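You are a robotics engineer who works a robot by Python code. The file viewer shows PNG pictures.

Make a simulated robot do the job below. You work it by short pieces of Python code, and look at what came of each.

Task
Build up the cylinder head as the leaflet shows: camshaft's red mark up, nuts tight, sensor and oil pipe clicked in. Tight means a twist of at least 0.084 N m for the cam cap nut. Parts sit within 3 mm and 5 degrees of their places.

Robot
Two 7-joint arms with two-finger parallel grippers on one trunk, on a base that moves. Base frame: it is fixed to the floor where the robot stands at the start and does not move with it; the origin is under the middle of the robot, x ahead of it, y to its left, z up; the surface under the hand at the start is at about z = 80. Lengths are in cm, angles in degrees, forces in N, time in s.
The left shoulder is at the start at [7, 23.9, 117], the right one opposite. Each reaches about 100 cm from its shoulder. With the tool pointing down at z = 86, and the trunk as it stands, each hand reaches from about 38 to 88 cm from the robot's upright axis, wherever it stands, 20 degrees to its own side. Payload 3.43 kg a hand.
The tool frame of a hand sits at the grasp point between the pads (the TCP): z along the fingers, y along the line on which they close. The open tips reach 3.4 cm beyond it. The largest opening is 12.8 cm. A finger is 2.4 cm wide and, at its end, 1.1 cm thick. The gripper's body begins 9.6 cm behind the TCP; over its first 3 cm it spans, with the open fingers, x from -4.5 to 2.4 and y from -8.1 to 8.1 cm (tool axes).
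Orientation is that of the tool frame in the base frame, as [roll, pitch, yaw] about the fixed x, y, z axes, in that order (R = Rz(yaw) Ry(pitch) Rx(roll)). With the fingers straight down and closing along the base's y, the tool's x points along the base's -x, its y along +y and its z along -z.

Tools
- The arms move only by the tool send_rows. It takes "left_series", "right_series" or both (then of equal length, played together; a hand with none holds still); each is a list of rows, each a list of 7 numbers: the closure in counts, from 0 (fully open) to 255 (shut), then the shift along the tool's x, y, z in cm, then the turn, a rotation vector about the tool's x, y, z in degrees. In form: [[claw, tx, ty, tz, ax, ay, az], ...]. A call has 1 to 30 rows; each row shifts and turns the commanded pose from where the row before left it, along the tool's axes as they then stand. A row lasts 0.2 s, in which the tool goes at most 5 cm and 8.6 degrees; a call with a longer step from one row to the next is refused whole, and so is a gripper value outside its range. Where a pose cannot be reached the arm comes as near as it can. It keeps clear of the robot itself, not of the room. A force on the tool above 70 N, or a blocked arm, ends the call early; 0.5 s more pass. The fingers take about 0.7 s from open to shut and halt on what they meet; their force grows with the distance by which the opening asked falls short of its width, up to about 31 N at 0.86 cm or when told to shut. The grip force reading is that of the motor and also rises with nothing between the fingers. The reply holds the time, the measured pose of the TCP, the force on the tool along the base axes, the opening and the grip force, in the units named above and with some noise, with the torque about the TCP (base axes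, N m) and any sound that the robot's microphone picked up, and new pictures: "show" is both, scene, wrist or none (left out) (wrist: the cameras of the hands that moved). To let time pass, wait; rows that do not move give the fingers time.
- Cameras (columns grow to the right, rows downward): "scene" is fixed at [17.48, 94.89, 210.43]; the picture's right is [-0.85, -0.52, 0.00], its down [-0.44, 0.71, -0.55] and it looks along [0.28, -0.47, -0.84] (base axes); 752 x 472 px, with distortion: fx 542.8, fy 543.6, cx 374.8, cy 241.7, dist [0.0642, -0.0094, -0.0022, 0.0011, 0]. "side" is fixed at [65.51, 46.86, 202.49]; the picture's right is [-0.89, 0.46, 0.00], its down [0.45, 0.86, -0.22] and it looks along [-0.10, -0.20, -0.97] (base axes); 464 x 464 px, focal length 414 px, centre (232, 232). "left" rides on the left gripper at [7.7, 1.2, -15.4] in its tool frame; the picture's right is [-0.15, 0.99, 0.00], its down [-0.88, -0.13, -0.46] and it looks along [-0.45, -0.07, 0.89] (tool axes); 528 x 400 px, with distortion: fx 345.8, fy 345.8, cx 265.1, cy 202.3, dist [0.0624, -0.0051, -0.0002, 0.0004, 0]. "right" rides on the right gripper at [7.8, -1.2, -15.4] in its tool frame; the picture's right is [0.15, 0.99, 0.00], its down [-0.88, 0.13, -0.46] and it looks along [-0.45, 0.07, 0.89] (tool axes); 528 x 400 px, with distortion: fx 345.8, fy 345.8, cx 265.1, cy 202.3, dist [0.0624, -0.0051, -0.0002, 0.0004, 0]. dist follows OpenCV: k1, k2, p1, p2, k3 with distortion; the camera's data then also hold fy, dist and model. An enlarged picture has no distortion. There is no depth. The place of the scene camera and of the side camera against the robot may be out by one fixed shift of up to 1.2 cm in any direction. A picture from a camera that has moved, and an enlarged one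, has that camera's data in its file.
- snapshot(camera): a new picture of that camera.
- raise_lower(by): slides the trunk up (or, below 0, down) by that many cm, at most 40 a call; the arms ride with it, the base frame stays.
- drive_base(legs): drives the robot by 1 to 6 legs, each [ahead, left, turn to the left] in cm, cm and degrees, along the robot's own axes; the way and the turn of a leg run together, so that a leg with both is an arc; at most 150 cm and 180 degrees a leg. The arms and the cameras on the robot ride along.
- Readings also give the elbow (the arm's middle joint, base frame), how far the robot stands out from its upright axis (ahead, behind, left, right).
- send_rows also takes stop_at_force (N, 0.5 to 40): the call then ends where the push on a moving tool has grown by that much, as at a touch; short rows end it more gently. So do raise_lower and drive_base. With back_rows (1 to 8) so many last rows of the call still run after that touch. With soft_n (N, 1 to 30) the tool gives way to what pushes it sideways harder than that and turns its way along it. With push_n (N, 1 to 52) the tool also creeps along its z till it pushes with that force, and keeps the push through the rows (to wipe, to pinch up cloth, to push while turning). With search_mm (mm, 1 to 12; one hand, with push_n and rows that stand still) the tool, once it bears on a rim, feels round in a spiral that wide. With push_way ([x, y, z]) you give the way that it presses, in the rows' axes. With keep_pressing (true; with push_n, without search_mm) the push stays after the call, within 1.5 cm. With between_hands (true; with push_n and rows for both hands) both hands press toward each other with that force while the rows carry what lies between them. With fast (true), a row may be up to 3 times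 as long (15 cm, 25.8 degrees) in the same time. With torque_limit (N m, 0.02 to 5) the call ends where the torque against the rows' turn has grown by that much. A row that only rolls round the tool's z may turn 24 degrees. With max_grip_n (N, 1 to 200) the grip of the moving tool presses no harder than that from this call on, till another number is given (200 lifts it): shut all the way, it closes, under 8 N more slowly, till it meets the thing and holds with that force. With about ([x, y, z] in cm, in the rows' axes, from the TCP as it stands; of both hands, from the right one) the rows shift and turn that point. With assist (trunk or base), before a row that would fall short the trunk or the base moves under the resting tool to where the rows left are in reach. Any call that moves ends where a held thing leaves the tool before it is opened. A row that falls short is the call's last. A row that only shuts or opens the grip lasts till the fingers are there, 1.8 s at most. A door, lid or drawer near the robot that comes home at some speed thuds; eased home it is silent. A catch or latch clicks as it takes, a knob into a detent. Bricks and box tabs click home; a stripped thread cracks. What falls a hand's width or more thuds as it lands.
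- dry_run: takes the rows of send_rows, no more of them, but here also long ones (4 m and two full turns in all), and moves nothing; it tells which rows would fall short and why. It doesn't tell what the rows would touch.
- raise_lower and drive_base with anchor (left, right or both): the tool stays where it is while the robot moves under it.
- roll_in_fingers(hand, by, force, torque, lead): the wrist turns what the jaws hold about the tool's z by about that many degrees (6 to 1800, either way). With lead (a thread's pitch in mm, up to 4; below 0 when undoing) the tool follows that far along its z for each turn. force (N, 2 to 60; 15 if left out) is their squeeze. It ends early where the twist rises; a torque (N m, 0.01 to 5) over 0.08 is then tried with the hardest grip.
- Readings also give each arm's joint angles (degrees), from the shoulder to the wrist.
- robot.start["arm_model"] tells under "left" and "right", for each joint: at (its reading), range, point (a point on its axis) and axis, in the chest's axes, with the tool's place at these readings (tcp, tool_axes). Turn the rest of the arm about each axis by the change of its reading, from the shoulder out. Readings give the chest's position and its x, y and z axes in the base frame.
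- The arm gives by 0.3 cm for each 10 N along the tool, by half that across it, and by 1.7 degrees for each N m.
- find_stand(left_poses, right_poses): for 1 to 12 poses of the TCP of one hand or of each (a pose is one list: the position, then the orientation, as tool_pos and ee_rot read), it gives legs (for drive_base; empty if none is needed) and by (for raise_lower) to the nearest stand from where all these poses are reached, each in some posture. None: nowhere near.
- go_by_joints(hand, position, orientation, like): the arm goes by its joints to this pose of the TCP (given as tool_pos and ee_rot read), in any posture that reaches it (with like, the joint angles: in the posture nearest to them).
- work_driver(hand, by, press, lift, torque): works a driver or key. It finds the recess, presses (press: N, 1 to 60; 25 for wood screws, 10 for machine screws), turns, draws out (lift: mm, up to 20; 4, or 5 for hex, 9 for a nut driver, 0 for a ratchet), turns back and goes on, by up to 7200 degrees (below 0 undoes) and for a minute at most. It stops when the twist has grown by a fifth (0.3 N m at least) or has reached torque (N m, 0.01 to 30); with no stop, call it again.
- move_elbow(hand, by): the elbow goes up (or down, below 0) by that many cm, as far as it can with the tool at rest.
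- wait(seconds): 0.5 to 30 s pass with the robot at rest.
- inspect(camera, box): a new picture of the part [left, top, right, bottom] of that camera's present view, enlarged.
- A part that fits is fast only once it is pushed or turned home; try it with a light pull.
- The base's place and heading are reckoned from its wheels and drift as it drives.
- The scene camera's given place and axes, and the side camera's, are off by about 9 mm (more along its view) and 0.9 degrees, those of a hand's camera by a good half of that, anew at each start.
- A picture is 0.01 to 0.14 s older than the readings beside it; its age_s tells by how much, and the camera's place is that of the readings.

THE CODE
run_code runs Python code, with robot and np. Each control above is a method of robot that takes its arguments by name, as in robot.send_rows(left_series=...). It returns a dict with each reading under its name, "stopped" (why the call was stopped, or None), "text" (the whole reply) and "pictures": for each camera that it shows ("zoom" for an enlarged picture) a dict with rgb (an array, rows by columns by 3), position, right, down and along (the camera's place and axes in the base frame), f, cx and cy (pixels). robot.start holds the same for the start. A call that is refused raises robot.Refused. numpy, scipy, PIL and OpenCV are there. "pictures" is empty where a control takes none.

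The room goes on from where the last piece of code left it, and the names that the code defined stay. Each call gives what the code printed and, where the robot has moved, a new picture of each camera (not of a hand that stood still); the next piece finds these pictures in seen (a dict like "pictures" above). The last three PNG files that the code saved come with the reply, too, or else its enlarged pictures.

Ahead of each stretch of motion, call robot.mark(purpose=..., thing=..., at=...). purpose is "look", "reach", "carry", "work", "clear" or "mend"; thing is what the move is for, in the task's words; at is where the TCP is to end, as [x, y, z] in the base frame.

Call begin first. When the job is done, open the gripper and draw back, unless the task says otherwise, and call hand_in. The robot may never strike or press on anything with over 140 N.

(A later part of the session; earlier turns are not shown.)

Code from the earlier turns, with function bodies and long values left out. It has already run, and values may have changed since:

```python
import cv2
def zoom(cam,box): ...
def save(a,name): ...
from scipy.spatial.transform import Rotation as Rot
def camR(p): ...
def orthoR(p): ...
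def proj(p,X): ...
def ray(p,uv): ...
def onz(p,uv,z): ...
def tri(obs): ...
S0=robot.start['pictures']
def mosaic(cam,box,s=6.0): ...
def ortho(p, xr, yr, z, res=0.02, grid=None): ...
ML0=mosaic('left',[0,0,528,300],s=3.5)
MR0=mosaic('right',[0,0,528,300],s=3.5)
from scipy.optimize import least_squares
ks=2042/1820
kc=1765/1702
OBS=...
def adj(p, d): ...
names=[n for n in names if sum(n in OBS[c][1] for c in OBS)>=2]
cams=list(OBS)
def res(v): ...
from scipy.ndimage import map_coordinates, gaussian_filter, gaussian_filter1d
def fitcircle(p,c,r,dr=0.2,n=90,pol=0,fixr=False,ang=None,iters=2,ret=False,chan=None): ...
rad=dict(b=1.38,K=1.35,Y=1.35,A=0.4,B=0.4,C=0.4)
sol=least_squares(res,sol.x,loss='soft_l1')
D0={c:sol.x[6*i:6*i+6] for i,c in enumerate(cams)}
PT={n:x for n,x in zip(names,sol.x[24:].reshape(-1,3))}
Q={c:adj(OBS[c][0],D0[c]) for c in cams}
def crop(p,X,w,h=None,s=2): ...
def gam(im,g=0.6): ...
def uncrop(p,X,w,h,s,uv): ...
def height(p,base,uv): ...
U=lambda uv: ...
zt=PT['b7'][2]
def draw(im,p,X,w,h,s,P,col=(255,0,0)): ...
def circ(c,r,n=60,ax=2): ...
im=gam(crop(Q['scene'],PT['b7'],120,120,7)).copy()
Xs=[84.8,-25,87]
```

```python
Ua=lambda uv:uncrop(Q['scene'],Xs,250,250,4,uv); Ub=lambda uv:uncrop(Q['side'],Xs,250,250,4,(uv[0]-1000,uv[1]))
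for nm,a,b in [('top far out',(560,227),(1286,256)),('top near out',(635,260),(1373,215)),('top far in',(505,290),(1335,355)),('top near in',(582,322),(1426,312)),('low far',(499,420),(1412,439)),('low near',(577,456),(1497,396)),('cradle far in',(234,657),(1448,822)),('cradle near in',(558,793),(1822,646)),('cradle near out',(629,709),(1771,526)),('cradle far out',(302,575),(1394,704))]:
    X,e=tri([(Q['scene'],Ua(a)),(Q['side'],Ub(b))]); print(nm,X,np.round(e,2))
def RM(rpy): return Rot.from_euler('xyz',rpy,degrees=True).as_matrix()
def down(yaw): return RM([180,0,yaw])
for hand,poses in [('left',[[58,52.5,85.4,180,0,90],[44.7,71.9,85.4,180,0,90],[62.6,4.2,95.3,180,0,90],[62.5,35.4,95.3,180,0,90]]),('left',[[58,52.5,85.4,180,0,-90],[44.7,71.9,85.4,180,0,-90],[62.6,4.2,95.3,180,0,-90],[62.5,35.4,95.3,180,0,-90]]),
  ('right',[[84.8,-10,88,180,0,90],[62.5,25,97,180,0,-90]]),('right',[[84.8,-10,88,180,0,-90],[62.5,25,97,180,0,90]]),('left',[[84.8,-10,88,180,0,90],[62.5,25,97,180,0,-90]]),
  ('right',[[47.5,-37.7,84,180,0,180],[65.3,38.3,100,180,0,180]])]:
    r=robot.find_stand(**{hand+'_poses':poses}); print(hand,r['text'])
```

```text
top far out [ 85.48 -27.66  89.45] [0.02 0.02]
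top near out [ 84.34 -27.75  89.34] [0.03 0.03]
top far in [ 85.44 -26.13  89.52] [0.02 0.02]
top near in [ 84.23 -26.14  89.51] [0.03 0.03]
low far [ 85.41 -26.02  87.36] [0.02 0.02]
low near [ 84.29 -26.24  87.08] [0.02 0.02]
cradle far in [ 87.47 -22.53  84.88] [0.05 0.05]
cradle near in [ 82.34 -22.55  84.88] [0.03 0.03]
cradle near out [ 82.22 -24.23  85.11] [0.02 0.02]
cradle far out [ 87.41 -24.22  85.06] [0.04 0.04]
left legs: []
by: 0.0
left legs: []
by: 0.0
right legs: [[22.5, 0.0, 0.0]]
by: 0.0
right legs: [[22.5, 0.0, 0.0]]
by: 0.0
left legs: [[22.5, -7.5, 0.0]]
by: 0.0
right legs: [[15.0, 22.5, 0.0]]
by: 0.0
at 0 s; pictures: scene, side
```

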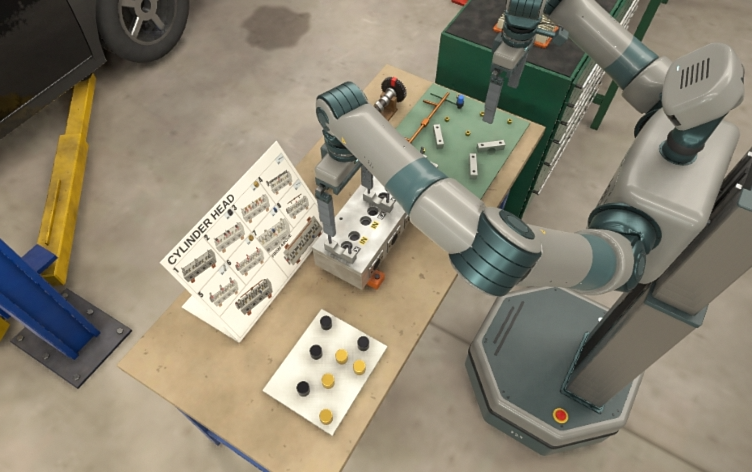

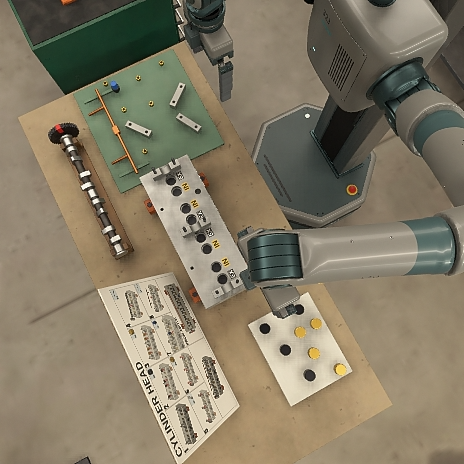

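```python
st=robot.start
for h,pts in (('left',[((498,576),-6.4),((538,694),-6.4),((1281,467),6.4),((1282,598),6.4)]),('right',[((540,448),-6.4),((538,578),-6.4),((1315,565),6.4),((1274,685),6.4)])):
    R=RM(st[h+'_ee_rot']); t=np.array(st[h+'_tool_pos'])
    print(h,repr(st[h+'_tool_pos']),st[h+'_ee_rot'],'cam in tool',(OBS[h][0]['position']-t)@R, camR(OBS[h][0])@R)
    for q in (OBS[h][0],Q[h]):
        o=(q['position']-t)@R
        for uv,y in pts:
            d=ray(q,uv)[0]@R; print('  ',o+d*(y-o[1])/d[1],end='')
        print()
print('leaflet',onz(Q['side'],OBS['side'][1]['lf2'],80.1),onz(Q['side'],np.array([1122,1957])*ks,80.1))
sc0=adj(S0['scene'],D0['scene']); sd0=adj(S0['side'],D0['side'])
print('chest',tri([(sc0,(440,33)),(sd0,(33,44))]))
print('table',onz(sc0,[(386,64),(545,125),(118,365),(340,470)],80))
a=zoom('scene',[420,0,640,140]); b=zoom('side',[0,0,200,120])
```

```text
left [56.41, 41.74, 123.02] [179.9, -0.1, -179.9] cam in tool [  7.75   1.2  -15.29] [[-0.15  0.99  0.  ]
 [-0.88 -0.13 -0.46]
 [-0.45 -0.07  0.89]]
   [ 1.61 -6.4   2.73]   [-0.56 -6.4   2.79]   [1.05 6.4  4.33]   [-1.33  6.4   4.33]
   [ 1.45 -6.4   3.28]   [-0.79 -6.4   3.34]   [1.33 6.4  3.51]   [-0.95  6.4   3.53]
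right [43.92, -5.21, 120.07] [-180.0, -0.1, -179.9] cam in tool [  7.79  -1.14 -15.47] [[ 0.14  0.99  0.  ]
 [-0.88  0.13 -0.46]
 [-0.45  0.07  0.89]]
   [ 1.41 -6.4   4.22]   [-0.89 -6.4   4.15]   [1.69 6.4  2.97]   [-0.57  6.4   3.08]
   [ 1.55 -6.4   3.58]   [-0.69 -6.4   3.52]   [1.57 6.4  3.2 ]   [-0.74  6.4   3.3 ]
leaflet [[74.19 25.81 80.1 ]] [[74.08 67.74 80.1 ]]
chest (array([ 81.06, -52.18,  92.48]), [np.float64(1.0465379625251414), np.float64(1.0465379625251139)])
table [[ 96.54 -41.51  80.  ]
 [ 37.21 -42.9   80.  ]
 [ 95.61  87.64  80.  ]
 [ 35.99  79.53  80.  ]]
at 0 s; pictures: 102_zoom.png, 103_zoom.png
```

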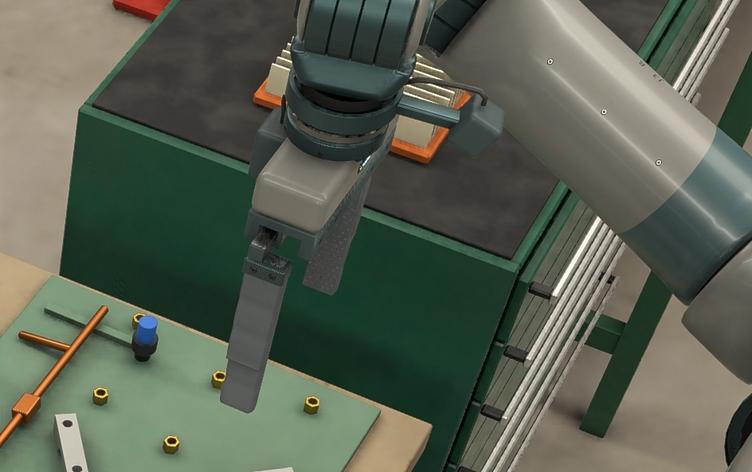

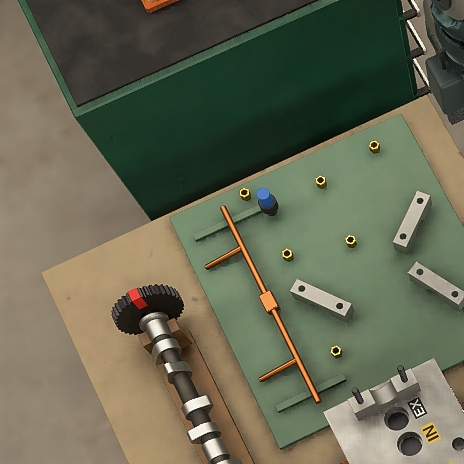

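```python
from scipy.spatial.transform import Slerp
LOG=[]; LAST={'r':robot.start}
def nomHE(h):
    s=1 if h=='left' else -1
    p=np.array([7.75,1.15*s,-15.35]); al=-p/np.linalg.norm(p); rt=np.array([-p[1],p[0],0]); rt/=np.linalg.norm(rt); dn=np.cross(al,rt)
    return p,np.array([rt,dn,al])
HE={h:nomHE(h) for h in('left','right')}
def toolpose_from(p,h):
    Rc=orthoR(p); R=Rc.T@HE[h][1]
    return p['position']-R@HE[h][0],R
def pose(h):
    return toolpose_from(robot.snapshot(camera=h)['pictures'][h],h)
def rpy(R): return Rot.from_matrix(R).as_euler('xyz',degrees=True)
def claw(w): return float(np.clip(255*(1-w/12.8),0,255))
CL={'left':0.,'right':0.}
def smoothpath(P,rad):
    # polyline with rounded corners -> dense points, and the parameter of each waypoint
    P=[np.array(p,float) for p in P]; pts=[P[0]]; par=[0.]
    for i in range(1,len(P)):
        if i<len(P)-1:
            la=np.linalg.norm(P[i]-P[i-1]); lb=np.linalg.norm(P[i+1]-P[i]); rr=rad[i-1] if np.ndim(rad) else rad
            ra,rb=(rr if np.ndim(rr) else (rr,rr))
            fa=min(ra/max(la,1e-6),1.0 if i==1 else 0.5); fb=min(rb/max(lb,1e-6),1.0 if i==len(P)-2 else 0.5)
            A=P[i]+(P[i-1]-P[i])*fa; B=P[i]+(P[i+1]-P[i])*fb; s0,p0=par[-1],pts[-1]
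            for t in np.linspace(0,1,60)[1:]: pts.append(p0+(A-p0)*t); par.append(s0+(i-fa-s0)*t)
            for t in np.linspace(0,1,60)[1:]: pts.append((1-t)**2*A+2*t*(1-t)*P[i]+t*t*B); par.append((1-t)**2*(i-fa)+2*t*(1-t)*i+t*t*(i+fb))
        else:
            s0,p0=par[-1],pts[-1]
            for t in np.linspace(0,1,60)[1:]: pts.append(p0+(P[i]-p0)*t); par.append(s0+(i-s0)*t)
    return np.array(pts),np.array(par)
def plan(h,wps,rad=6,v=4.6,w=8.0,acc=1.6,start=None,c0=None,vend=0.3):
    # wps: (pos, R or None, opening cm or None)
    p0,R0=start or pose(h)
    P=[p0];Rs=[R0];C=[CL[h] if c0 is None else c0]
    for q in wps:
        P.append(np.array(q[0],float)); Rs.append(Rs[-1] if len(q)<2 or q[1] is None else q[1]); C.append(C[-1] if len(q)<3 or q[2] is None else claw(q[2]))
    pts,par=smoothpath(P,rad); par=np.clip(par,0,len(P)-1)
    sl=Slerp(np.arange(len(P)),Rot.from_matrix(np.array(Rs))); RR=sl(par)
    dl=np.linalg.norm(np.diff(pts,axis=0),axis=1); da=np.degrees((RR[:-1].inv()*RR[1:]).magnitude())
    ds=np.maximum(np.maximum(dl,da*v/w),1e-7); s=np.r_[0,np.cumsum(ds)]
    S=np.linspace(0,s[-1],400); vel=np.minimum(v,np.minimum(np.sqrt(2*acc*S+0.09),np.sqrt(2*acc*0.7*(s[-1]-S)+vend**2)))
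    T=np.r_[0,np.cumsum(np.diff(S)/((vel[1:]+vel[:-1])/2))]; n=max(1,int(np.ceil(T[-1])))
    sk=np.interp(np.linspace(0,T[-1],n+1),T,S); pk=np.c_[[np.interp(sk,s,pts[:,k]) for k in range(3)]].T; uk=np.interp(sk,s,par)
    Rk=sl(np.clip(uk,0,len(P)-1)).as_matrix(); ck=np.interp(uk,np.arange(len(P)),C)
    rows=[[float(ck[k+1])]+list(map(float,(pk[k+1]-pk[k])@Rk[k]))+list(map(float,Rot.from_matrix(Rk[k].T@Rk[k+1]).as_rotvec(degrees=True))) for k in range(n)]
    return rows,pk,Rk
def brief(r,h):
    print(f"t={r['t']} stop={r['stopped']} pos={r[h+'_tool_pos']} rot={r[h+'_ee_rot']} F={r[h+'_ft_force']} T={r[h+'_wrist_torque']} w={r[h+'_grip_width']} gf={r[h+'_finger_force']} J={r[h+'_joint angles']}")
    known=('t:','left_','right_','trunk','robot x','stands','chest')
    ex=[l for l in r['text'].split('\n') if l.strip() and not l.startswith(known)]
    if ex: print('   >>',' | '.join(ex))
def send(h,rows,quiet=False,**kw):
    r=None
    for i in range(0,len(rows),30):
        r=robot.send_rows(**{h+'_series':rows[i:i+30]},**kw); LOG.append(r); LAST['r']=r; CL[h]=rows[i:i+30][-1][0]
        if not quiet: brief(r,h)
        if r['stopped']: break
    return r
def go(h,wps,kw=None,**pk):
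    rows,P,R=plan(h,wps,**pk); return send(h,rows,**(kw or {}))
def dry(h,poses,start=None):
    p,R=start or pose(h); rows=[]
    for q,R2 in poses:
        q=np.array(q,float); rows.append([CL[h]]+list(map(float,(q-p)@R))+list(map(float,Rot.from_matrix(R.T@R2).as_rotvec(degrees=True)))); p,R=q,R2
    return robot.dry_run(**{h+'_series':rows})
for h in HE: p,R=pose(h); print(h,p,rpy(R))
for yaw in (90,-90):
    D=down(yaw)
    r=dry('left',[([58,52.5,95],D),([58,52.5,85.4],D),([58,52.5,105.5],D),([62.6,4.2,105.5],D),([62.6,4.2,95.3],D),([62.6,4.2,105],D),([44.7,71.9,100],D),([44.7,71.9,85.4],D),([44.7,71.9,100],D),([62.5,35,105],D)])
    print(yaw,r['text'],r.keys())
```

```text
left [ 56.46  41.75 122.99] [-179.94    0.09 -179.87]
right [ 43.92  -5.21 120.21] [179.99   0.04 179.99]
90 left hand would fall short: row 4, 5, 6, 7 (row 4: joint 1, 2 at its end (1 is at the shoulder); short by 12.8 cm and 0.0 degrees; another posture of the arm reaches the last pose; with assist the robot looks for a place from which the rows are in reach) dict_keys(['stopped', 'text', 'left hand would fall short', 'pictures'])
-90 left hand would fall short: row 4, 5, 6, 7 (row 4: joint 1, 2 at its end (1 is at the shoulder); short by 12.8 cm and 0.0 degrees; another posture of the arm reaches the last pose; with assist the robot looks for a place from which the rows are in reach) dict_keys(['stopped', 'text', 'left hand would fall short', 'pictures'])
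at 0 s; pictures: scene, side
```

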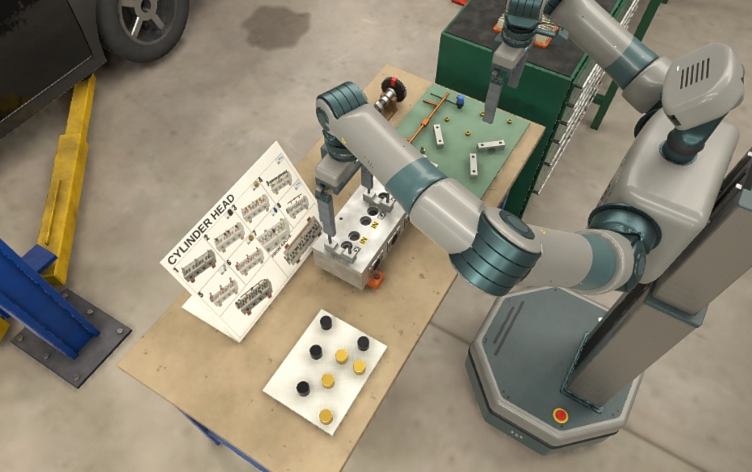

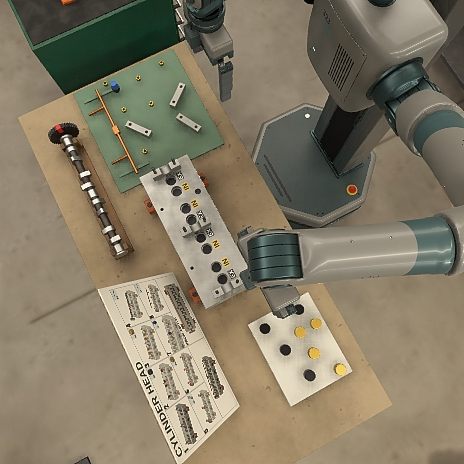

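```python
AM=robot.start['arm_model']
def rotm(a,t):
    x,y,z=a; c,s=np.cos(t),np.sin(t); C=1-c
    return np.array([[c+x*x*C,x*y*C-z*s,x*z*C+y*s],[y*x*C+z*s,c+y*y*C,y*z*C-x*s],[z*x*C-y*s,z*y*C+x*s,c+z*z*C]])
AX={h:np.array(AM[h]['axis'])/np.linalg.norm(AM[h]['axis'],axis=1)[:,None] for h in AM}
def fk(h,q,chest=None,full=False):
    m=AM[h]; R=np.eye(3); t=np.zeros(3); pts=[];axs=[]
    cp,cR=chest if chest is not None else CHEST
    for i in range(7):
        p=np.array(m['point'][i]); pts.append(cp+cR@(R@p+t)); axs.append(cR@R@AX[h][i])
        Ri=rotm(AX[h][i],np.radians(q[i]-m['at'][i])); t=t+R@(p-Ri@p); R=R@Ri
    pos=cp+cR@(R@np.array(m['tcp'])+t); Rt=cR@R@np.array(m['tool_axes']).T
    return (pos,Rt,np.array(pts),np.array(axs)) if full else (pos,Rt)
CHEST=(np.array(st['chest position']),np.array(st['chest axes']).T)
for h in AM: p,R=fk(h,st[h+'_joint angles']); print(p,rpy(R))
def ik(h,p,R,q0,chest=None,n=60,center=0.0):
    q=np.array(q0,float); lim=np.array(AM[h]['range'])
    for it in range(n):
        pos,Rt,pts,axs=fk(h,q,chest,True)
        e=np.r_[p-pos,20*Rot.from_matrix(R@Rt.T).as_rotvec()]
        J=np.vstack([np.cross(axs,pos-pts).T,20*axs.T])
        Ji=J.T@np.linalg.inv(J@J.T+1.0*np.eye(6))
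        dq=np.degrees(Ji@e)
        if center and it<n-10:
            x=(q-lim.mean(1))/((lim[:,1]-lim[:,0])/2); dq+=(np.eye(7)-np.linalg.pinv(J)@J)@(-center*x**5)
        m=abs(dq).max(); q=np.clip(q+dq*min(1,15/max(m,1e-9)),lim[:,0],lim[:,1])
        if np.linalg.norm(e)<0.01 and not (center and it<n-10): break
    return q,np.linalg.norm(e)
def margin(h,q):
    lim=np.array(AM[h]['range']); return np.minimum(q-lim[:,0],lim[:,1]-q).min()
rng=np.random.default_rng(0)
def sols(h,p,R,N=40,chest=None):
    lim=np.array(AM[h]['range']); out=[]
    for k in range(N):
        q,e=ik(h,np.array(p,float),R,rng.uniform(lim[:,0],lim[:,1]),chest,n=70,center=15)
        if e<0.05 and not any(abs(q-o).max()<15 for o in out): out.append(q)
    return sorted(out,key=lambda q:-margin(h,q))
def track(h,q,poses,chest=None,center=3):
    out=[]; p,R=fk(h,q,chest)
    for p2,R2 in poses:
        p2=np.array(p2,float); rv=Rot.from_matrix(R.T@R2).as_rotvec(); n=int(max(np.linalg.norm(p2-p)/5,np.degrees(np.linalg.norm(rv))/10))+1; em=0; mm=999
        for k in range(1,n+1):
            q,e=ik(h,p+(p2-p)*k/n,R@Rot.from_rotvec(rv*k/n).as_matrix(),q,chest,n=14,center=center); em=max(em,e); mm=min(mm,margin(h,q))
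        out.append((q.round(0),round(em,2),round(mm),fk(h,q,chest,True)[2][3].round(0))); p,R=p2,R2
    return out
for yaw in (90,-90):
    D=down(yaw); print(yaw)
    for q in sols('left',[58,52.5,95],D):
        o=track('left',q,[([58,52.5,85.4],D),([58,52.5,105.5],D),([62.6,4.2,105.5],D),([62.6,4.2,95.3],D),([44.7,71.9,85.4],D)])
        print(q.round(0),'elbow',fk('left',q,full=True)[2][3].round(0),[(a[1],a[2]) for a in o],o[2][0],o[2][3])
```

```text
[ 55.89  41.65 123.26] [ 179.93    0.15 -179.98]
[ 43.42  -5.28 120.38] [ 179.98    0.13 -179.96]
90
[ 90.  68. -88.  91.  90. -92. -67.] elbow [ 26.  63. 117.] [(np.float64(0.0), 28), (np.float64(0.0), 11), (np.float64(0.0), 12), (np.float64(0.0), 25), (np.float64(0.0), 30)] [104.  18. -92.  87. 103. -93. -21.] [ 48.  34. 127.]
[ 90.  68. -88.  91. -90.  92. 113.] elbow [ 26.  63. 117.] [(np.float64(0.0), 28), (np.float64(0.0), 11), (np.float64(0.0), 12), (np.float64(0.0), 12), (np.float64(0.0), 12)] [106.  18. -96.  87. -74.  90. 158.] [ 47.  34. 128.]
[-47. 124.  26.  91. 114. -64. -73.] elbow [ 28.  59. 132.] [(np.float64(0.0), 7), (np.float64(0.0), 13), (np.float64(13.81), 0), (np.float64(15.82), 0), (np.float64(10.94), 0)] [-66. 147.  76.  91. 110. -83. -22.] [ 42.  45. 132.]
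[-44. 129.  17.  91. -60.  59. 104.] elbow [ 28.  57. 134.] [(np.float64(0.0), 10), (np.float64(0.0), 15), (np.float64(13.8), 0), (np.float64(15.81), 0), (np.float64(10.93), 0)] [-66. 147.  76.  91. -70.  83. 158.] [ 42.  45. 132.]
[102.  -9. 104.  91.  78.  78.  10.] elbow [ 49.  21. 125.] [(np.float64(0.0), 15), (np.float64(0.0), 14), (np.float64(20.91), 0), (np.float64(23.29), 0), (np.float64(19.34), 0)] [140. -23. 147.  96.  52.  64.  69.] [ 35.   9. 146.]
[ 112.   -5.  119.   91. -114.  -64. -165.] elbow [ 47.  23. 132.] [(np.float64(0.0), 4), (np.float64(0.0), 5), (np.float64(20.9), 0), (np.float64(23.28), 0), (np.float64(19.33), 0)] [ 140.  -23.  147.   96. -128.  -64. -111.] [ 35.   9. 146.]
-90
[ 95.  68. -94.  91. -88.  90. -67.] elbow [ 26.  63. 118.] [(np.float64(0.0), 30), (np.float64(0.0), 13), (np.float64(0.0), 14), (np.float64(0.0), 28), (np.float64(0.0), 32)] [106.  18. -96.  87. -75.  90. -22.] [ 47.  34. 128.]
[ 93.  68. -91.  91.  91. -91. 113.] elbow [ 26.  63. 118.] [(np.float64(0.0), 29), (np.float64(0.0), 12), (np.float64(0.0), 13), (np.float64(0.0), 12), (np.float64(0.0), 12)] [106.  18. -95.  87. 105. -91. 158.] [ 47.  34. 128.]
[-45. 127.  19.  91. -62.  61. -75.] elbow [ 28.  57. 134.] [(np.float64(0.0), 9), (np.float64(0.0), 15), (np.float64(13.81), 0), (np.float64(15.82), 0), (np.float64(10.93), 0)] [-66. 147.  76.  91. -70.  83. -22.] [ 42.  45. 132.]
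[-47. 125.  24.  91. 115. -64. 106.] elbow [ 28.  58. 132.] [(np.float64(0.0), 8), (np.float64(0.0), 13), (np.float64(13.81), 0), (np.float64(15.82), 0), (np.float64(10.93), 0)] [-66. 147.  76.  91. 110. -83. 158.] [ 42.  45. 132.]
[ 80.  68. -73.  91.  86. -97. 113.] elbow [ 26.  62. 115.] [(np.float64(0.0), 23), (np.float64(0.0), 7), (np.float64(0.0), 8), (np.float64(0.0), 11), (np.float64(0.0), 12)] [103.  18. -90.  87. 102. -94. 159.] [ 48.  34. 126.]
[ 121.   64. -133.   91.  103.  -76.  111.] elbow [ 26.  61. 126.] [(np.float64(0.0), 17), (np.float64(0.0), 20), (np.float64(0.0), 15), (np.float64(0.0), 13), (np.float64(0.0), 13)] [ 110.   18. -103.   87.  110.  -85.  157.] [ 46.  34. 131.]
[ 99.  -9. 100.  91. -99. -81.   9.] elbow [ 49.  20. 123.] [(np.float64(0.0), 14), (np.float64(0.0), 13), (np.float64(20.89), 0), (np.float64(23.27), 0), (np.float64(19.32), 0)] [ 140.  -23.  147.   96. -128.  -64.   69.] [ 35.   9. 146.]
[ 122.    2.  134.   91.   50.   52. -156.] elbow [ 44.  28. 138.] [(np.float64(0.0), 8), (np.float64(0.0), 10), (np.float64(20.9), 0), (np.float64(23.28), 0), (np.float64(19.33), 0)] [ 140.  -23.  147.   96.   52.   64. -111.] [ 35.   9. 146.]
[ 106.   -8.  109.   91.   74.   73. -169.] elbow [ 49.  21. 128.] [(np.float64(0.0), 2), (np.float64(0.0), 2), (np.float64(20.9), 0), (np.float64(23.28), 0), (np.float64(19.33), 0)] [ 140.  -23.  147.   96.   52.   64. -111.] [ 35.   9. 146.]
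at 0 s; pictures: none, as the robot has not moved
```

```python
q0=np.array(st['left_joint angles'])
for like in ([100,68,-100,91,94,-88,-67],[115,65,-122,91,100,-80,-67]):
  for tgt in ([58,52.5,98],):
    q1,e=ik('left',np.array(tgt,float),down(90),like); print(q1.round(0),e)
    for t in np.linspace(0,1,9):
        p,R,pts,_=fk('left',q0+(q1-q0)*t,full=True); print(round(t,2),p.round(0),R[:,2].round(2),'elbow',pts[3].round(0),'wrist',pts[5].round(0))
# right hand clearance
print(fk('right',st['right_joint angles'],full=True)[2].round(0))
```

```text
[ 102.   68. -100.   91.   94.  -91.  -67.] 0.00015485058818720364
0.0 [ 56.  42. 123.] [ 0.  0. -1.] elbow [ 24.  52. 145.] wrist [ 56.  42. 147.]
0.12 [ 50.  55. 124.] [ 0.08  0.01 -1.  ] elbow [ 15.  57. 143.] wrist [ 48.  54. 148.]
0.25 [ 44.  64. 120.] [ 0.12 -0.04 -0.99] elbow [  8.  61. 138.] wrist [ 41.  65. 144.]
0.38 [ 40.  68. 113.] [ 0.13 -0.12 -0.98] elbow [  5.  64. 132.] wrist [ 37.  71. 137.]
0.5 [ 40.  69. 105.] [ 0.11 -0.21 -0.97] elbow [  5.  66. 125.] wrist [ 37.  74. 128.]
0.62 [43. 65. 99.] [ 0.07 -0.27 -0.96] elbow [  8.  67. 119.] wrist [ 41.  72. 122.]
0.75 [48. 61. 95.] [ 0.02 -0.26 -0.96] elbow [ 14.  66. 116.] wrist [ 47.  67. 118.]
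0.88 [53. 56. 95.] [-0.01 -0.17 -0.98] elbow [ 20.  65. 117.] wrist [ 53.  60. 118.]
1.0 [58. 52. 98.] [-0. -0. -1.] elbow [ 26.  62. 120.] wrist [ 58.  52. 122.]
[ 117.   66. -122.   91.  101.  -84.  -68.] 0.00019159014110105998
0.0 [ 56.  42. 123.] [ 0.  0. -1.] elbow [ 24.  52. 145.] wrist [ 56.  42. 147.]
0.12 [ 50.  55. 124.] [ 0.09 -0.   -1.  ] elbow [ 14.  57. 143.] wrist [ 47.  56. 147.]
0.25 [ 43.  65. 119.] [ 0.14 -0.07 -0.99] elbow [  7.  62. 138.] wrist [ 40.  67. 143.]
0.38 [ 40.  69. 111.] [ 0.15 -0.18 -0.97] elbow [  3.  65. 130.] wrist [ 36.  73. 134.]
0.5 [ 40.  68. 102.] [ 0.14 -0.29 -0.95] elbow [  4.  66. 123.] wrist [ 37.  74. 125.]
0.62 [44. 63. 96.] [ 0.09 -0.35 -0.93] elbow [  9.  67. 118.] wrist [ 42.  71. 118.]
0.75 [49. 58. 93.] [ 0.03 -0.33 -0.94] elbow [ 15.  66. 116.] wrist [ 49.  65. 115.]
0.88 [54. 53. 94.] [-0.01 -0.21 -0.98] elbow [ 21.  64. 119.] wrist [ 55.  58. 117.]
1.0 [58. 52. 98.] [-0. -0. -1.] elbow [ 26.  62. 125.] wrist [ 58.  52. 122.]
[[  7. -16. 117.]
 [  7. -24. 117.]
 [ 19. -28. 120.]
 [ 47. -35. 128.]
 [ 48. -26. 134.]
 [ 43.  -5. 144.]
 [ 43.  -5. 138.]]
at 0 s; pictures: none, as the robot has not moved
```

```python
robot.mark(purpose='reach',thing='black tappet',at=[58.0,52.5,85.4])
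r=robot.go_by_joints(hand='left',position=[58.0,52.5,97],orientation=[180,0,90],like=[102,68,-100,91,94,-91,-67]); LOG.append(r); LAST['r']=r
brief(r,'left'); print(r['chest position'],r['chest axes'],r['robot x, y, heading'])
p,R=pose('left'); print(p,rpy(R))
ML1=mosaic('left',[0,0,528,300],s=3.5); save(ML1['rgb'],'a.png')
```

```text
t=7.3 stop=None pos=[58.06, 52.37, 96.99] rot=[179.9, -0.1, 89.9] F=[-0.2, -0.2, 0.0] T=[-0.04, -0.05, -0.02] w=12.8 gf=0.0 J=[99.9, 68.7, -96.8, 92.3, 93.4, -92.1, -66.6]
[0.41, 0.22, 116.56] [[1.0, 0.0, -0.0038], [0.0, 1.0, -0.0016], [0.0038, 0.0016, 1.0]] [-0.21, -0.17, -0.0]
[58.06 52.57 97.04] [179.9    0.03  89.82]
at 7 s; pictures: scene, left, side, a.png
```

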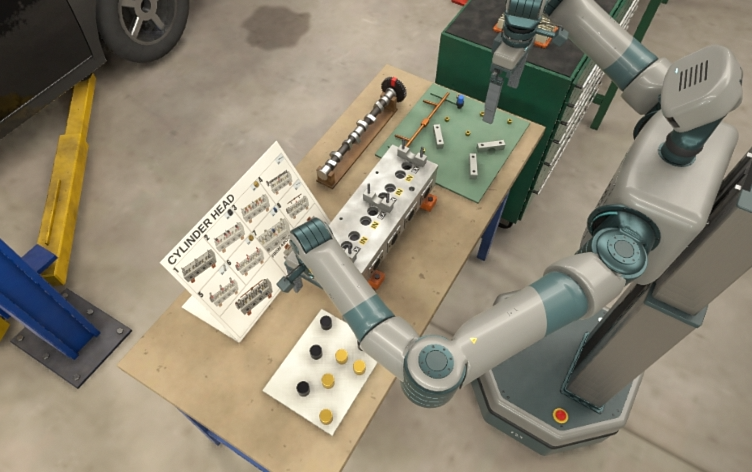

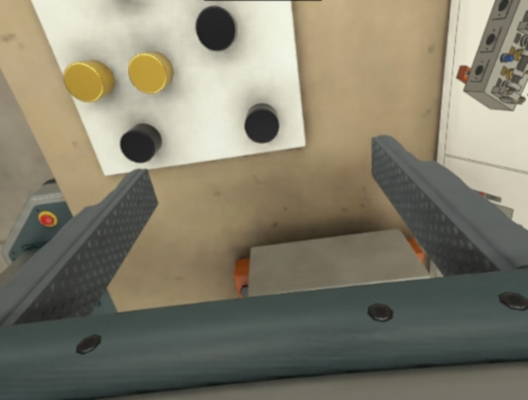

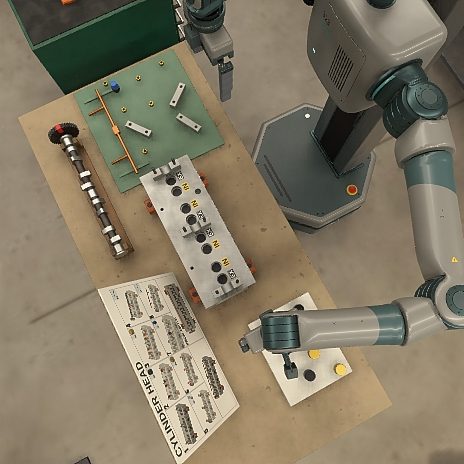

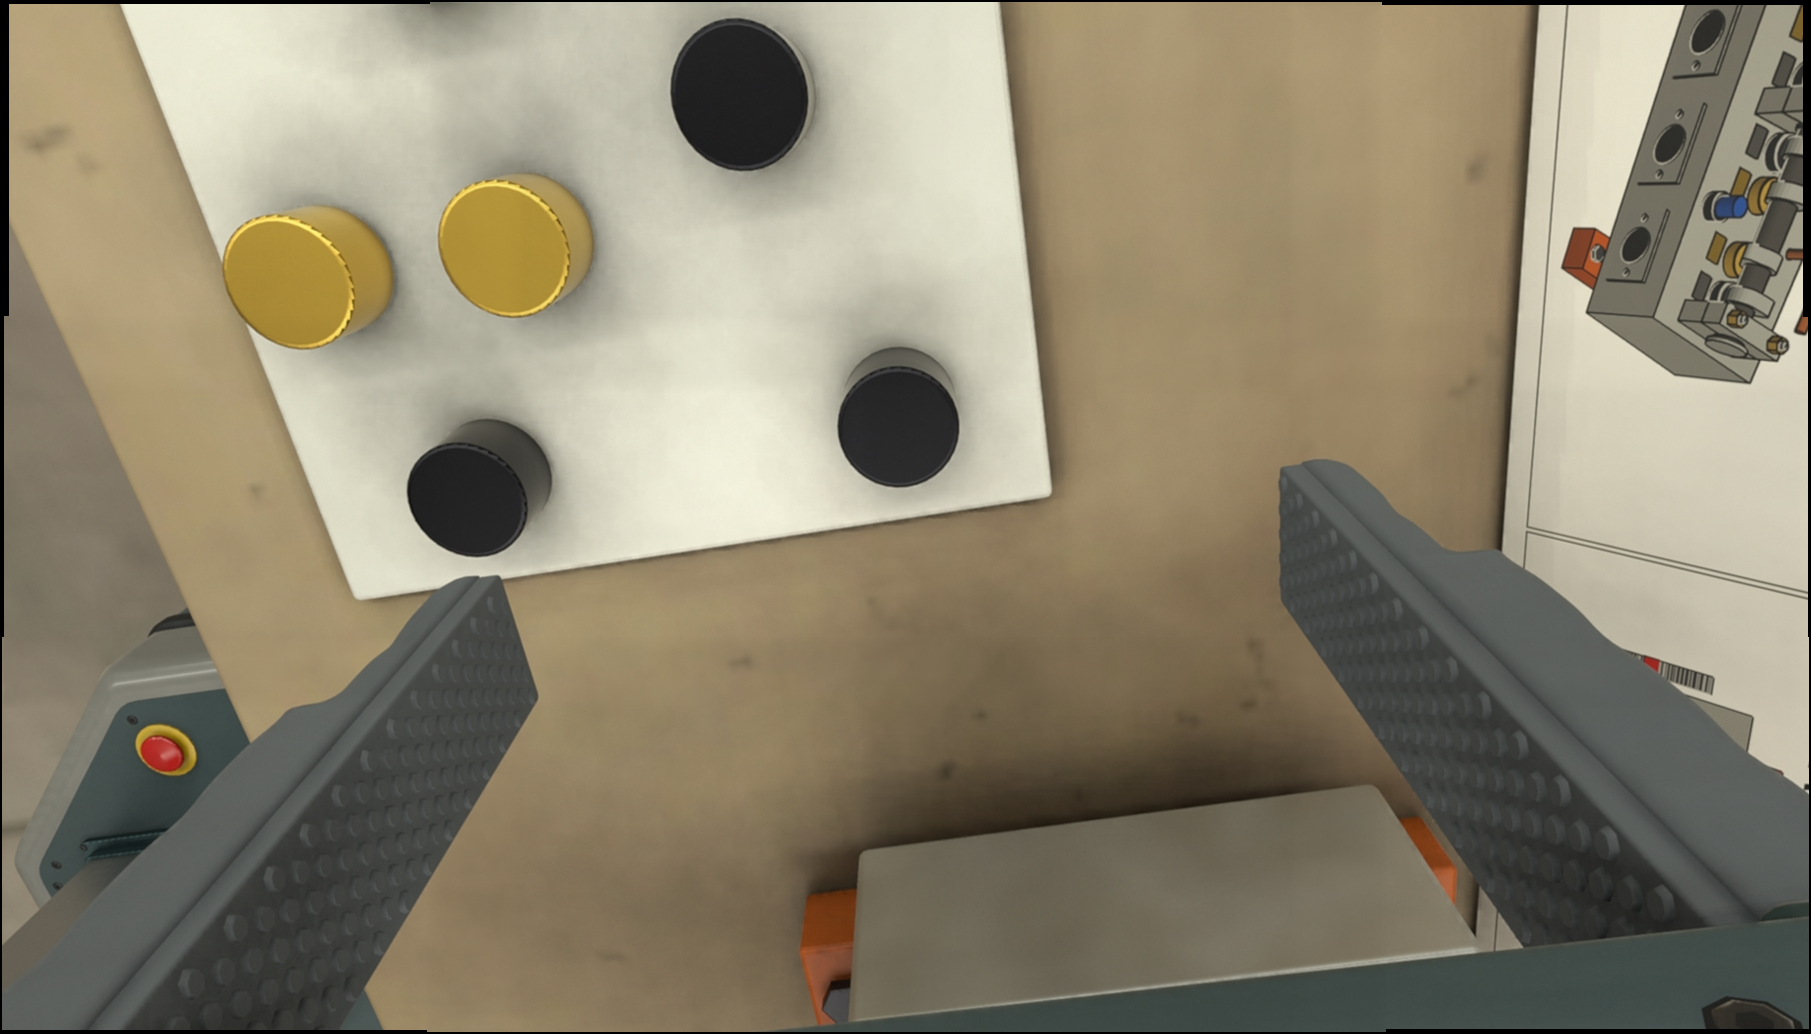

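```python
Mscene1=mosaic('scene',[305,65,530,300]); Mside1=mosaic('side',[130,145,280,315])
FR=[dict(cam=c,p=OBS[c][0],obs=dict(OBS[c][1])) for c in cams]
DC=dict(D0)
def headpt(u,v,dz=0,H=None):
    H=HEAD if H is None else H; c,s=np.cos(np.radians(H[3])),np.sin(np.radians(H[3]))
    return np.array([H[0]+v*c-u*s,H[1]+v*s+u*c,H[2]+dz])
HL={**{f'b{i+1}':(u,0) for i,u in enumerate([-15.6,-12,-6.4,-2.8,2.8,6.4,12,15.6])},'sh':(-9.2,-5.2),'p1':(-9.2,5.9),'p2':(9.2,5.9)}
HEAD=np.array([62.53,19.8,91.54,0.28])
for n in HL:
    if n not in PT: PT[n]=headpt(*HL[n])
RAD=lambda n:{'b':1.525,'K':1.5,'Y':1.47,'A':0.465,'B':0.465,'C':0.465,'p':0.45,'s':0.845}[n[0]]
def autoobs(p,cam,ns,dr=0.3,mininl=0.7,verbose=True):
    q=adj(p,DC[cam]); o={}; H,W=p['rgb'].shape[:2]; msg=[]
    for n in ns:
        uv=proj(q,circ(PT[n],RAD(n)+0.1,8))
        if uv.min()<8 or uv[:,0].max()>W-8 or uv[:,1].max()>H-8: continue
        c,r,inl=fitcircle(q,PT[n],RAD(n),dr=min(dr,RAD(n)*0.7),pol=0 if n[0] in 'KY' else 1,iters=3)
        msg.append(f'{n}:{(c-PT[n])[:2].round(2)} r{r:.3f} i{inl:.2f}')
        if inl>=mininl and abs(r-RAD(n))<0.04: o[n]=proj(q,c)[0]
    if verbose: print(cam,msg)
    return o
o=autoobs(ML1,'left',['K1','K2','K3'],dr=0.45); o['t1']=np.array([1051,495.]); o['t2']=np.array([356,599.])
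FR.append(dict(cam='left',p=ML1,obs=o))
FR.append(dict(cam='scene',p=Mscene1,obs=autoobs(Mscene1,'scene',list(HL)+['A1','A2','B1','B2','C1','C2'])))
FR.append(dict(cam='side',p=Mside1,obs=autoobs(Mside1,'side',list(HL))))
def bundle(FR,sp=0.05,sr=0.05,fingers=True):
    global HEAD
    ns=sorted({n for f in FR for n in f['obs']}); ns=[n for n in ns if sum(n in f['obs'] for f in FR)>=2 and n in PT]
    hf=[i for i,f in enumerate(FR) if f['cam'] in('left','right')]; nf=len(hf); off=24+6*nf
    idx=[[j for j,n in enumerate(ns) if n in f['obs']] for f in FR]; uv=[np.array([f['obs'][ns[j]] for j in ix]).reshape(-1,2) for f,ix in zip(FR,idx)]
    wt=[np.array([0.4 if (len(ns[j])==2 and ns[j][0] in 'bKABC') or ns[j] in('sh','p1','p2') else 1.0 for j in ix])[:,None] for ix in idx]
    groups=[[ns.index(n) for n in g if n in ns] for g in (list(HL),['A1','A2','B1','B2','C1','C2'],['K1','K2','K3','K4'],['t1','t2','t3','t4'])]
    def f(v):
        out=[]; X=v[off:].reshape(-1,3)
        for i,c in enumerate(cams):
            d=v[6*i:6*i+6]; s=(0.9,0.55) if c in('side','scene') else (0.3,0.3); out+= [d[:3]/s[0],d[3:]/s[1]]
        for i,fr in enumerate(FR):
            d=v[6*cams.index(fr['cam']):][:6].copy()
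            if i in hf:
                e=v[24+6*hf.index(i):][:6]; out+=[e[:3]/sp,e[3:]/sr]; d+=e
            if len(idx[i]): out.append(((proj(adj(fr['p'],d),X[idx[i]])-uv[i])/wt[i]).ravel())
        for g in groups:
            if len(g)>1: out.append((X[g,2]-X[g,2].mean())/0.03)
        if fingers:
            for h,P in FING.items():
                F=fingerpts(h,v[6*cams.index(h):][:6]); out.append(np.array([F[:,0].mean()/0.15,(F[:,2].mean()-3.4)/0.1,(F[:2,2].mean()-F[2:,2].mean())/0.1,(F[:2,0].mean()-F[2:,0].mean())/0.1]))
        return np.concatenate(out)
    v0=np.r_[np.concatenate([DC[c] for c in cams]),np.zeros(6*nf),np.concatenate([PT[n] for n in ns])]
    s=least_squares(f,v0,loss='soft_l1',x_scale='jac',max_nfev=40)
    for i,c in enumerate(cams): DC[c]=s.x[6*i:6*i+6]
    for n,x in zip(ns,s.x[off:].reshape(-1,3)): PT[n]=x
    hs=least_squares(lambda H:np.concatenate([headpt(*HL[n],H=H)-PT[n] for n in HL]),HEAD); HEAD=hs.x
    print('rms',np.sqrt(np.mean(s.fun**2)).round(2),DC,'\nframe',s.x[24:off].reshape(-1,6),'\nHEAD',HEAD,np.abs(hs.fun).max().round(3))
FING={'left':(ML0,[(498,576),(538,694),(1281,467),(1282,598)]),'right':(MR0,[(540,448),(538,578),(1315,565),(1274,685)])}
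def intool(p,h,d=None):
    q=dict(p); q['position']=HE[h][0]; q['right'],q['down'],q['along']=HE[h][1]
    return adj(q,DC[h] if d is None else d)
def fingerpts(h,d=None):
    q=intool(FING[h][0],h,d); r=ray(q,FING[h][1]); y=np.array([-6.4,-6.4,6.4,6.4]); return q['position']+r*((y-q['position'][1])/r[:,1])[:,None]
bundle(FR,fingers=False); print(fingerpts('left'),fingerpts('right'))
bundle(FR); print(fingerpts('left'),fingerpts('right'))
for n in ['K1','K2','K3','K4','Y1','Y2','Y3','Y4','t1','m3']: print(n,PT[n])
save(Mscene1['rgb'],'a.png')
```

```text
left ['K1:[-0.    0.14] r1.504 i1.00', 'K2:[-0.01  0.16] r1.503 i0.97', 'K3:[-0.    0.16] r1.501 i1.00']
scene ['b1:[ 0.   -0.04] r1.526 i0.99', 'b2:[ 0.01 -0.04] r1.535 i0.99', 'b3:[ 0.01 -0.03] r1.539 i0.97', 'b4:[-0.03 -0.01] r1.578 i0.69', 'b5:[ 0.01 -0.02] r1.533 i0.94', 'b6:[ 0.01 -0.02] r1.540 i1.00', 'b7:[ 0.02 -0.01] r1.539 i0.98', 'b8:[ 0.01 -0.02] r1.537 i0.96', 'sh:[-0.01 -0.05] r0.849 i1.00', 'p1:[ 0.02 -0.02] r0.461 i1.00', 'p2:[ 0.02 -0.01] r0.456 i1.00', 'A1:[-0. -0.] r0.462 i0.94', 'A2:[-0.01  0.01] r0.461 i0.94', 'B1:[-0.02  0.  ] r0.463 i0.96', 'B2:[-0.03 -0.  ] r0.462 i0.93', 'C1:[0.   0.03] r0.463 i0.97', 'C2:[-0.    0.02] r0.463 i0.97']
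side ['b1:[-0.   -0.01] r1.532 i0.99', 'b2:[ 0.   -0.01] r1.540 i0.94', 'b3:[ 0. -0.] r1.537 i0.96', 'b4:[0. 0.] r1.532 i0.79', 'b5:[-0.    0.01] r1.536 i0.98', 'b6:[-0.    0.01] r1.536 i0.84', 'b7:[-0.02 -0.02] r1.504 i0.56', 'b8:[-0.04 -0.05] r1.475 i0.52', 'sh:[-0.   -0.01] r0.851 i1.00', 'p1:[0. 0.] r0.462 i1.00', 'p2:[-0.    0.01] r0.458 i1.00']
rms 0.4 {'side': array([ 0.01, -0.45,  0.32, -0.8 , -0.06,  0.02]), 'scene': array([-0.26,  1.  ,  0.97, -0.26, -0.01, -0.04]), 'left': array([ 0.45,  0.05,  0.05,  0.02, -0.15,  0.05]), 'right': array([-0.04,  0.14, -0.1 , -0.15,  0.  , -0.12])} 
frame [[ 0.01  0.   -0.01  0.   -0.    0.02]
 [-0.    0.   -0.   -0.    0.   -0.  ]
 [ 0.   -0.    0.01 -0.   -0.   -0.02]] 
HEAD [62.66 19.92 91.66  0.27] 0.02
[[ 1.26 -6.4   3.64]
 [-1.02 -6.4   3.7 ]
 [ 1.47  6.4   2.86]
 [-0.74  6.4   2.89]] [[ 1.31 -6.4   4.04]
 [-1.   -6.4   4.  ]
 [ 1.56  6.4   3.02]
 [-0.71  6.4   3.11]]
rms 0.42 {'side': array([-0.09, -0.47,  0.33, -0.78, -0.06, -0.22]), 'scene': array([-0.03,  0.85,  1.02, -0.29, -0.1 , -0.26]), 'left': array([ 0.31,  0.15,  0.1 ,  0.1 , -0.05, -0.15]), 'right': array([-0.26,  0.34, -0.03, -0.09,  0.11, -0.32])} 
frame [[ 0.02 -0.02 -0.03  0.02  0.    0.02]
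 [ 0.   -0.01  0.    0.    0.   -0.  ]
 [ 0.05  0.01  0.02 -0.01  0.01 -0.02]] 
HEAD [62.74 19.85 91.64  0.5 ] 0.021
[[ 1.26 -6.4   3.34]
 [-0.99 -6.4   3.43]
 [ 1.26  6.4   3.35]
 [-1.    6.4   3.35]] [[ 1.26 -6.4   3.44]
 [-0.99 -6.4   3.44]
 [ 1.24  6.4   3.38]
 [-1.06  6.4   3.46]]
K1 [58.11 52.54 82.94]
K2 [47.08 52.3  82.95]
K3 [55.79 60.26 82.94]
K4 [53.11 69.29 82.94]
Y1 [49.79 57.94 82.99]
Y2 [44.61 57.98 83.01]
Y3 [49.17 64.7  83.05]
Y4 [44.81 71.78 83.09]
t1 [61.82 49.43 80.34]
m3 [42.26 -3.32 80.31]
at 7 s; pictures: a.png
```

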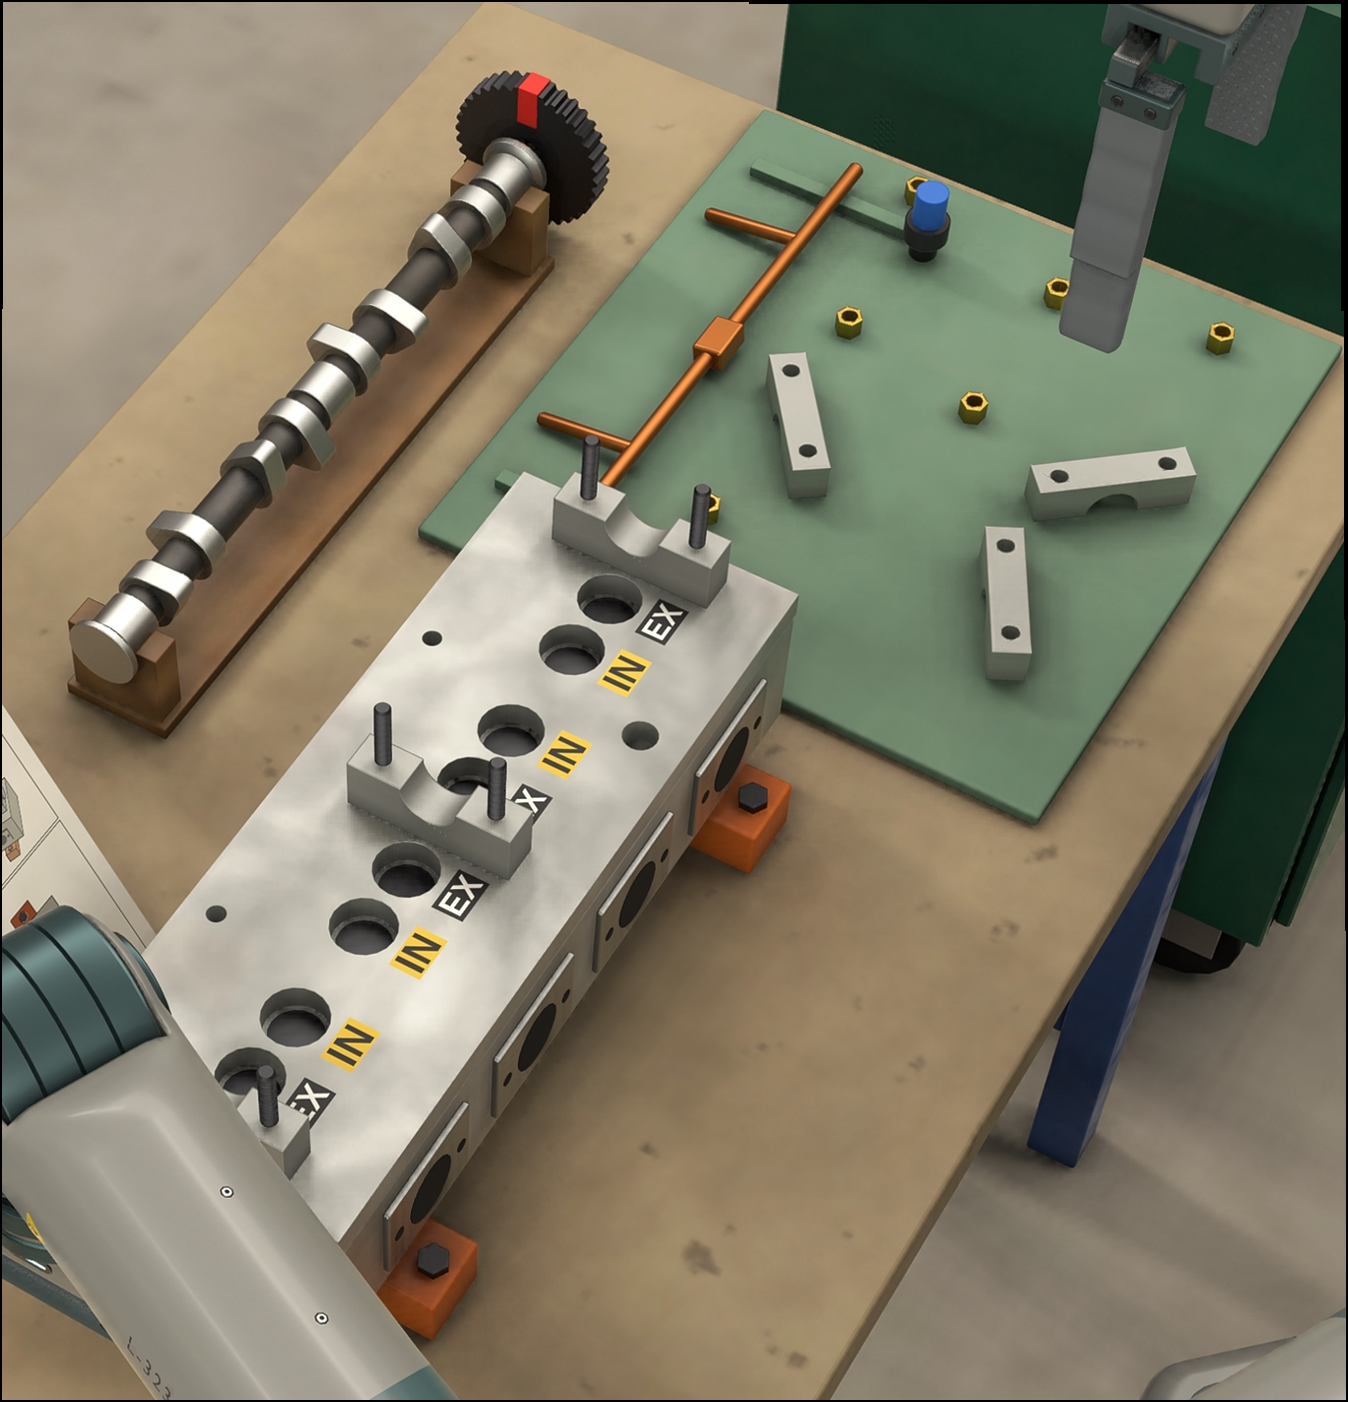

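```python
DL=down(90.3)
r=go('left',[([58.11,52.54,88.5],DL,4.4),([58.11,52.54,85.42],DL,4.2)],kw=dict(show='none'),v=2.5,acc=1.0)
p,R=pose('left'); print(p,rpy(R))
def handzoom(h,X,s=6.0,local=False):
    b=robot.snapshot(camera=h)['pictures'][h]; q=intool(b,h) if local else adj(b,DC[h]); u,v=proj(q,X)[0]; w,hh=528/s,400/s
    l=min(max(u-w/2,0),528-w); t=min(max(v-hh/2,0),400-hh)
    return zoom(h,[l,t,l+w,t+hh])
M=mosaic('left',[180,90,350,230],s=6); save(gam(M['rgb']),'a.png')
q=intool(M,'left'); print(fitcircle(q,[0,0,2.5],1.5,dr=0.3,iters=3))
```

```text
t=9.4 stop=None pos=[57.91, 52.39, 86.75] rot=[-178.8, 0.1, 90.4] F=[-4.1, 1.5, 27.8] T=[0.06, 0.92, 0.0] w=4.32 gf=2.6 J=[90.8, 67.3, -100.6, 90.1, 90.7, -81.0, -66.9]
   >> left joints allow a turn about the tool's z of: [100.0, -230.0]
[58.   52.36 86.78] [-178.91    0.01   90.5 ]
(array([ 0.13, -0.19,  2.5 ]), np.float64(1.5565249052775727), np.float64(0.3111111111111111))
at 9 s; pictures: scene, left, side, a.png
```

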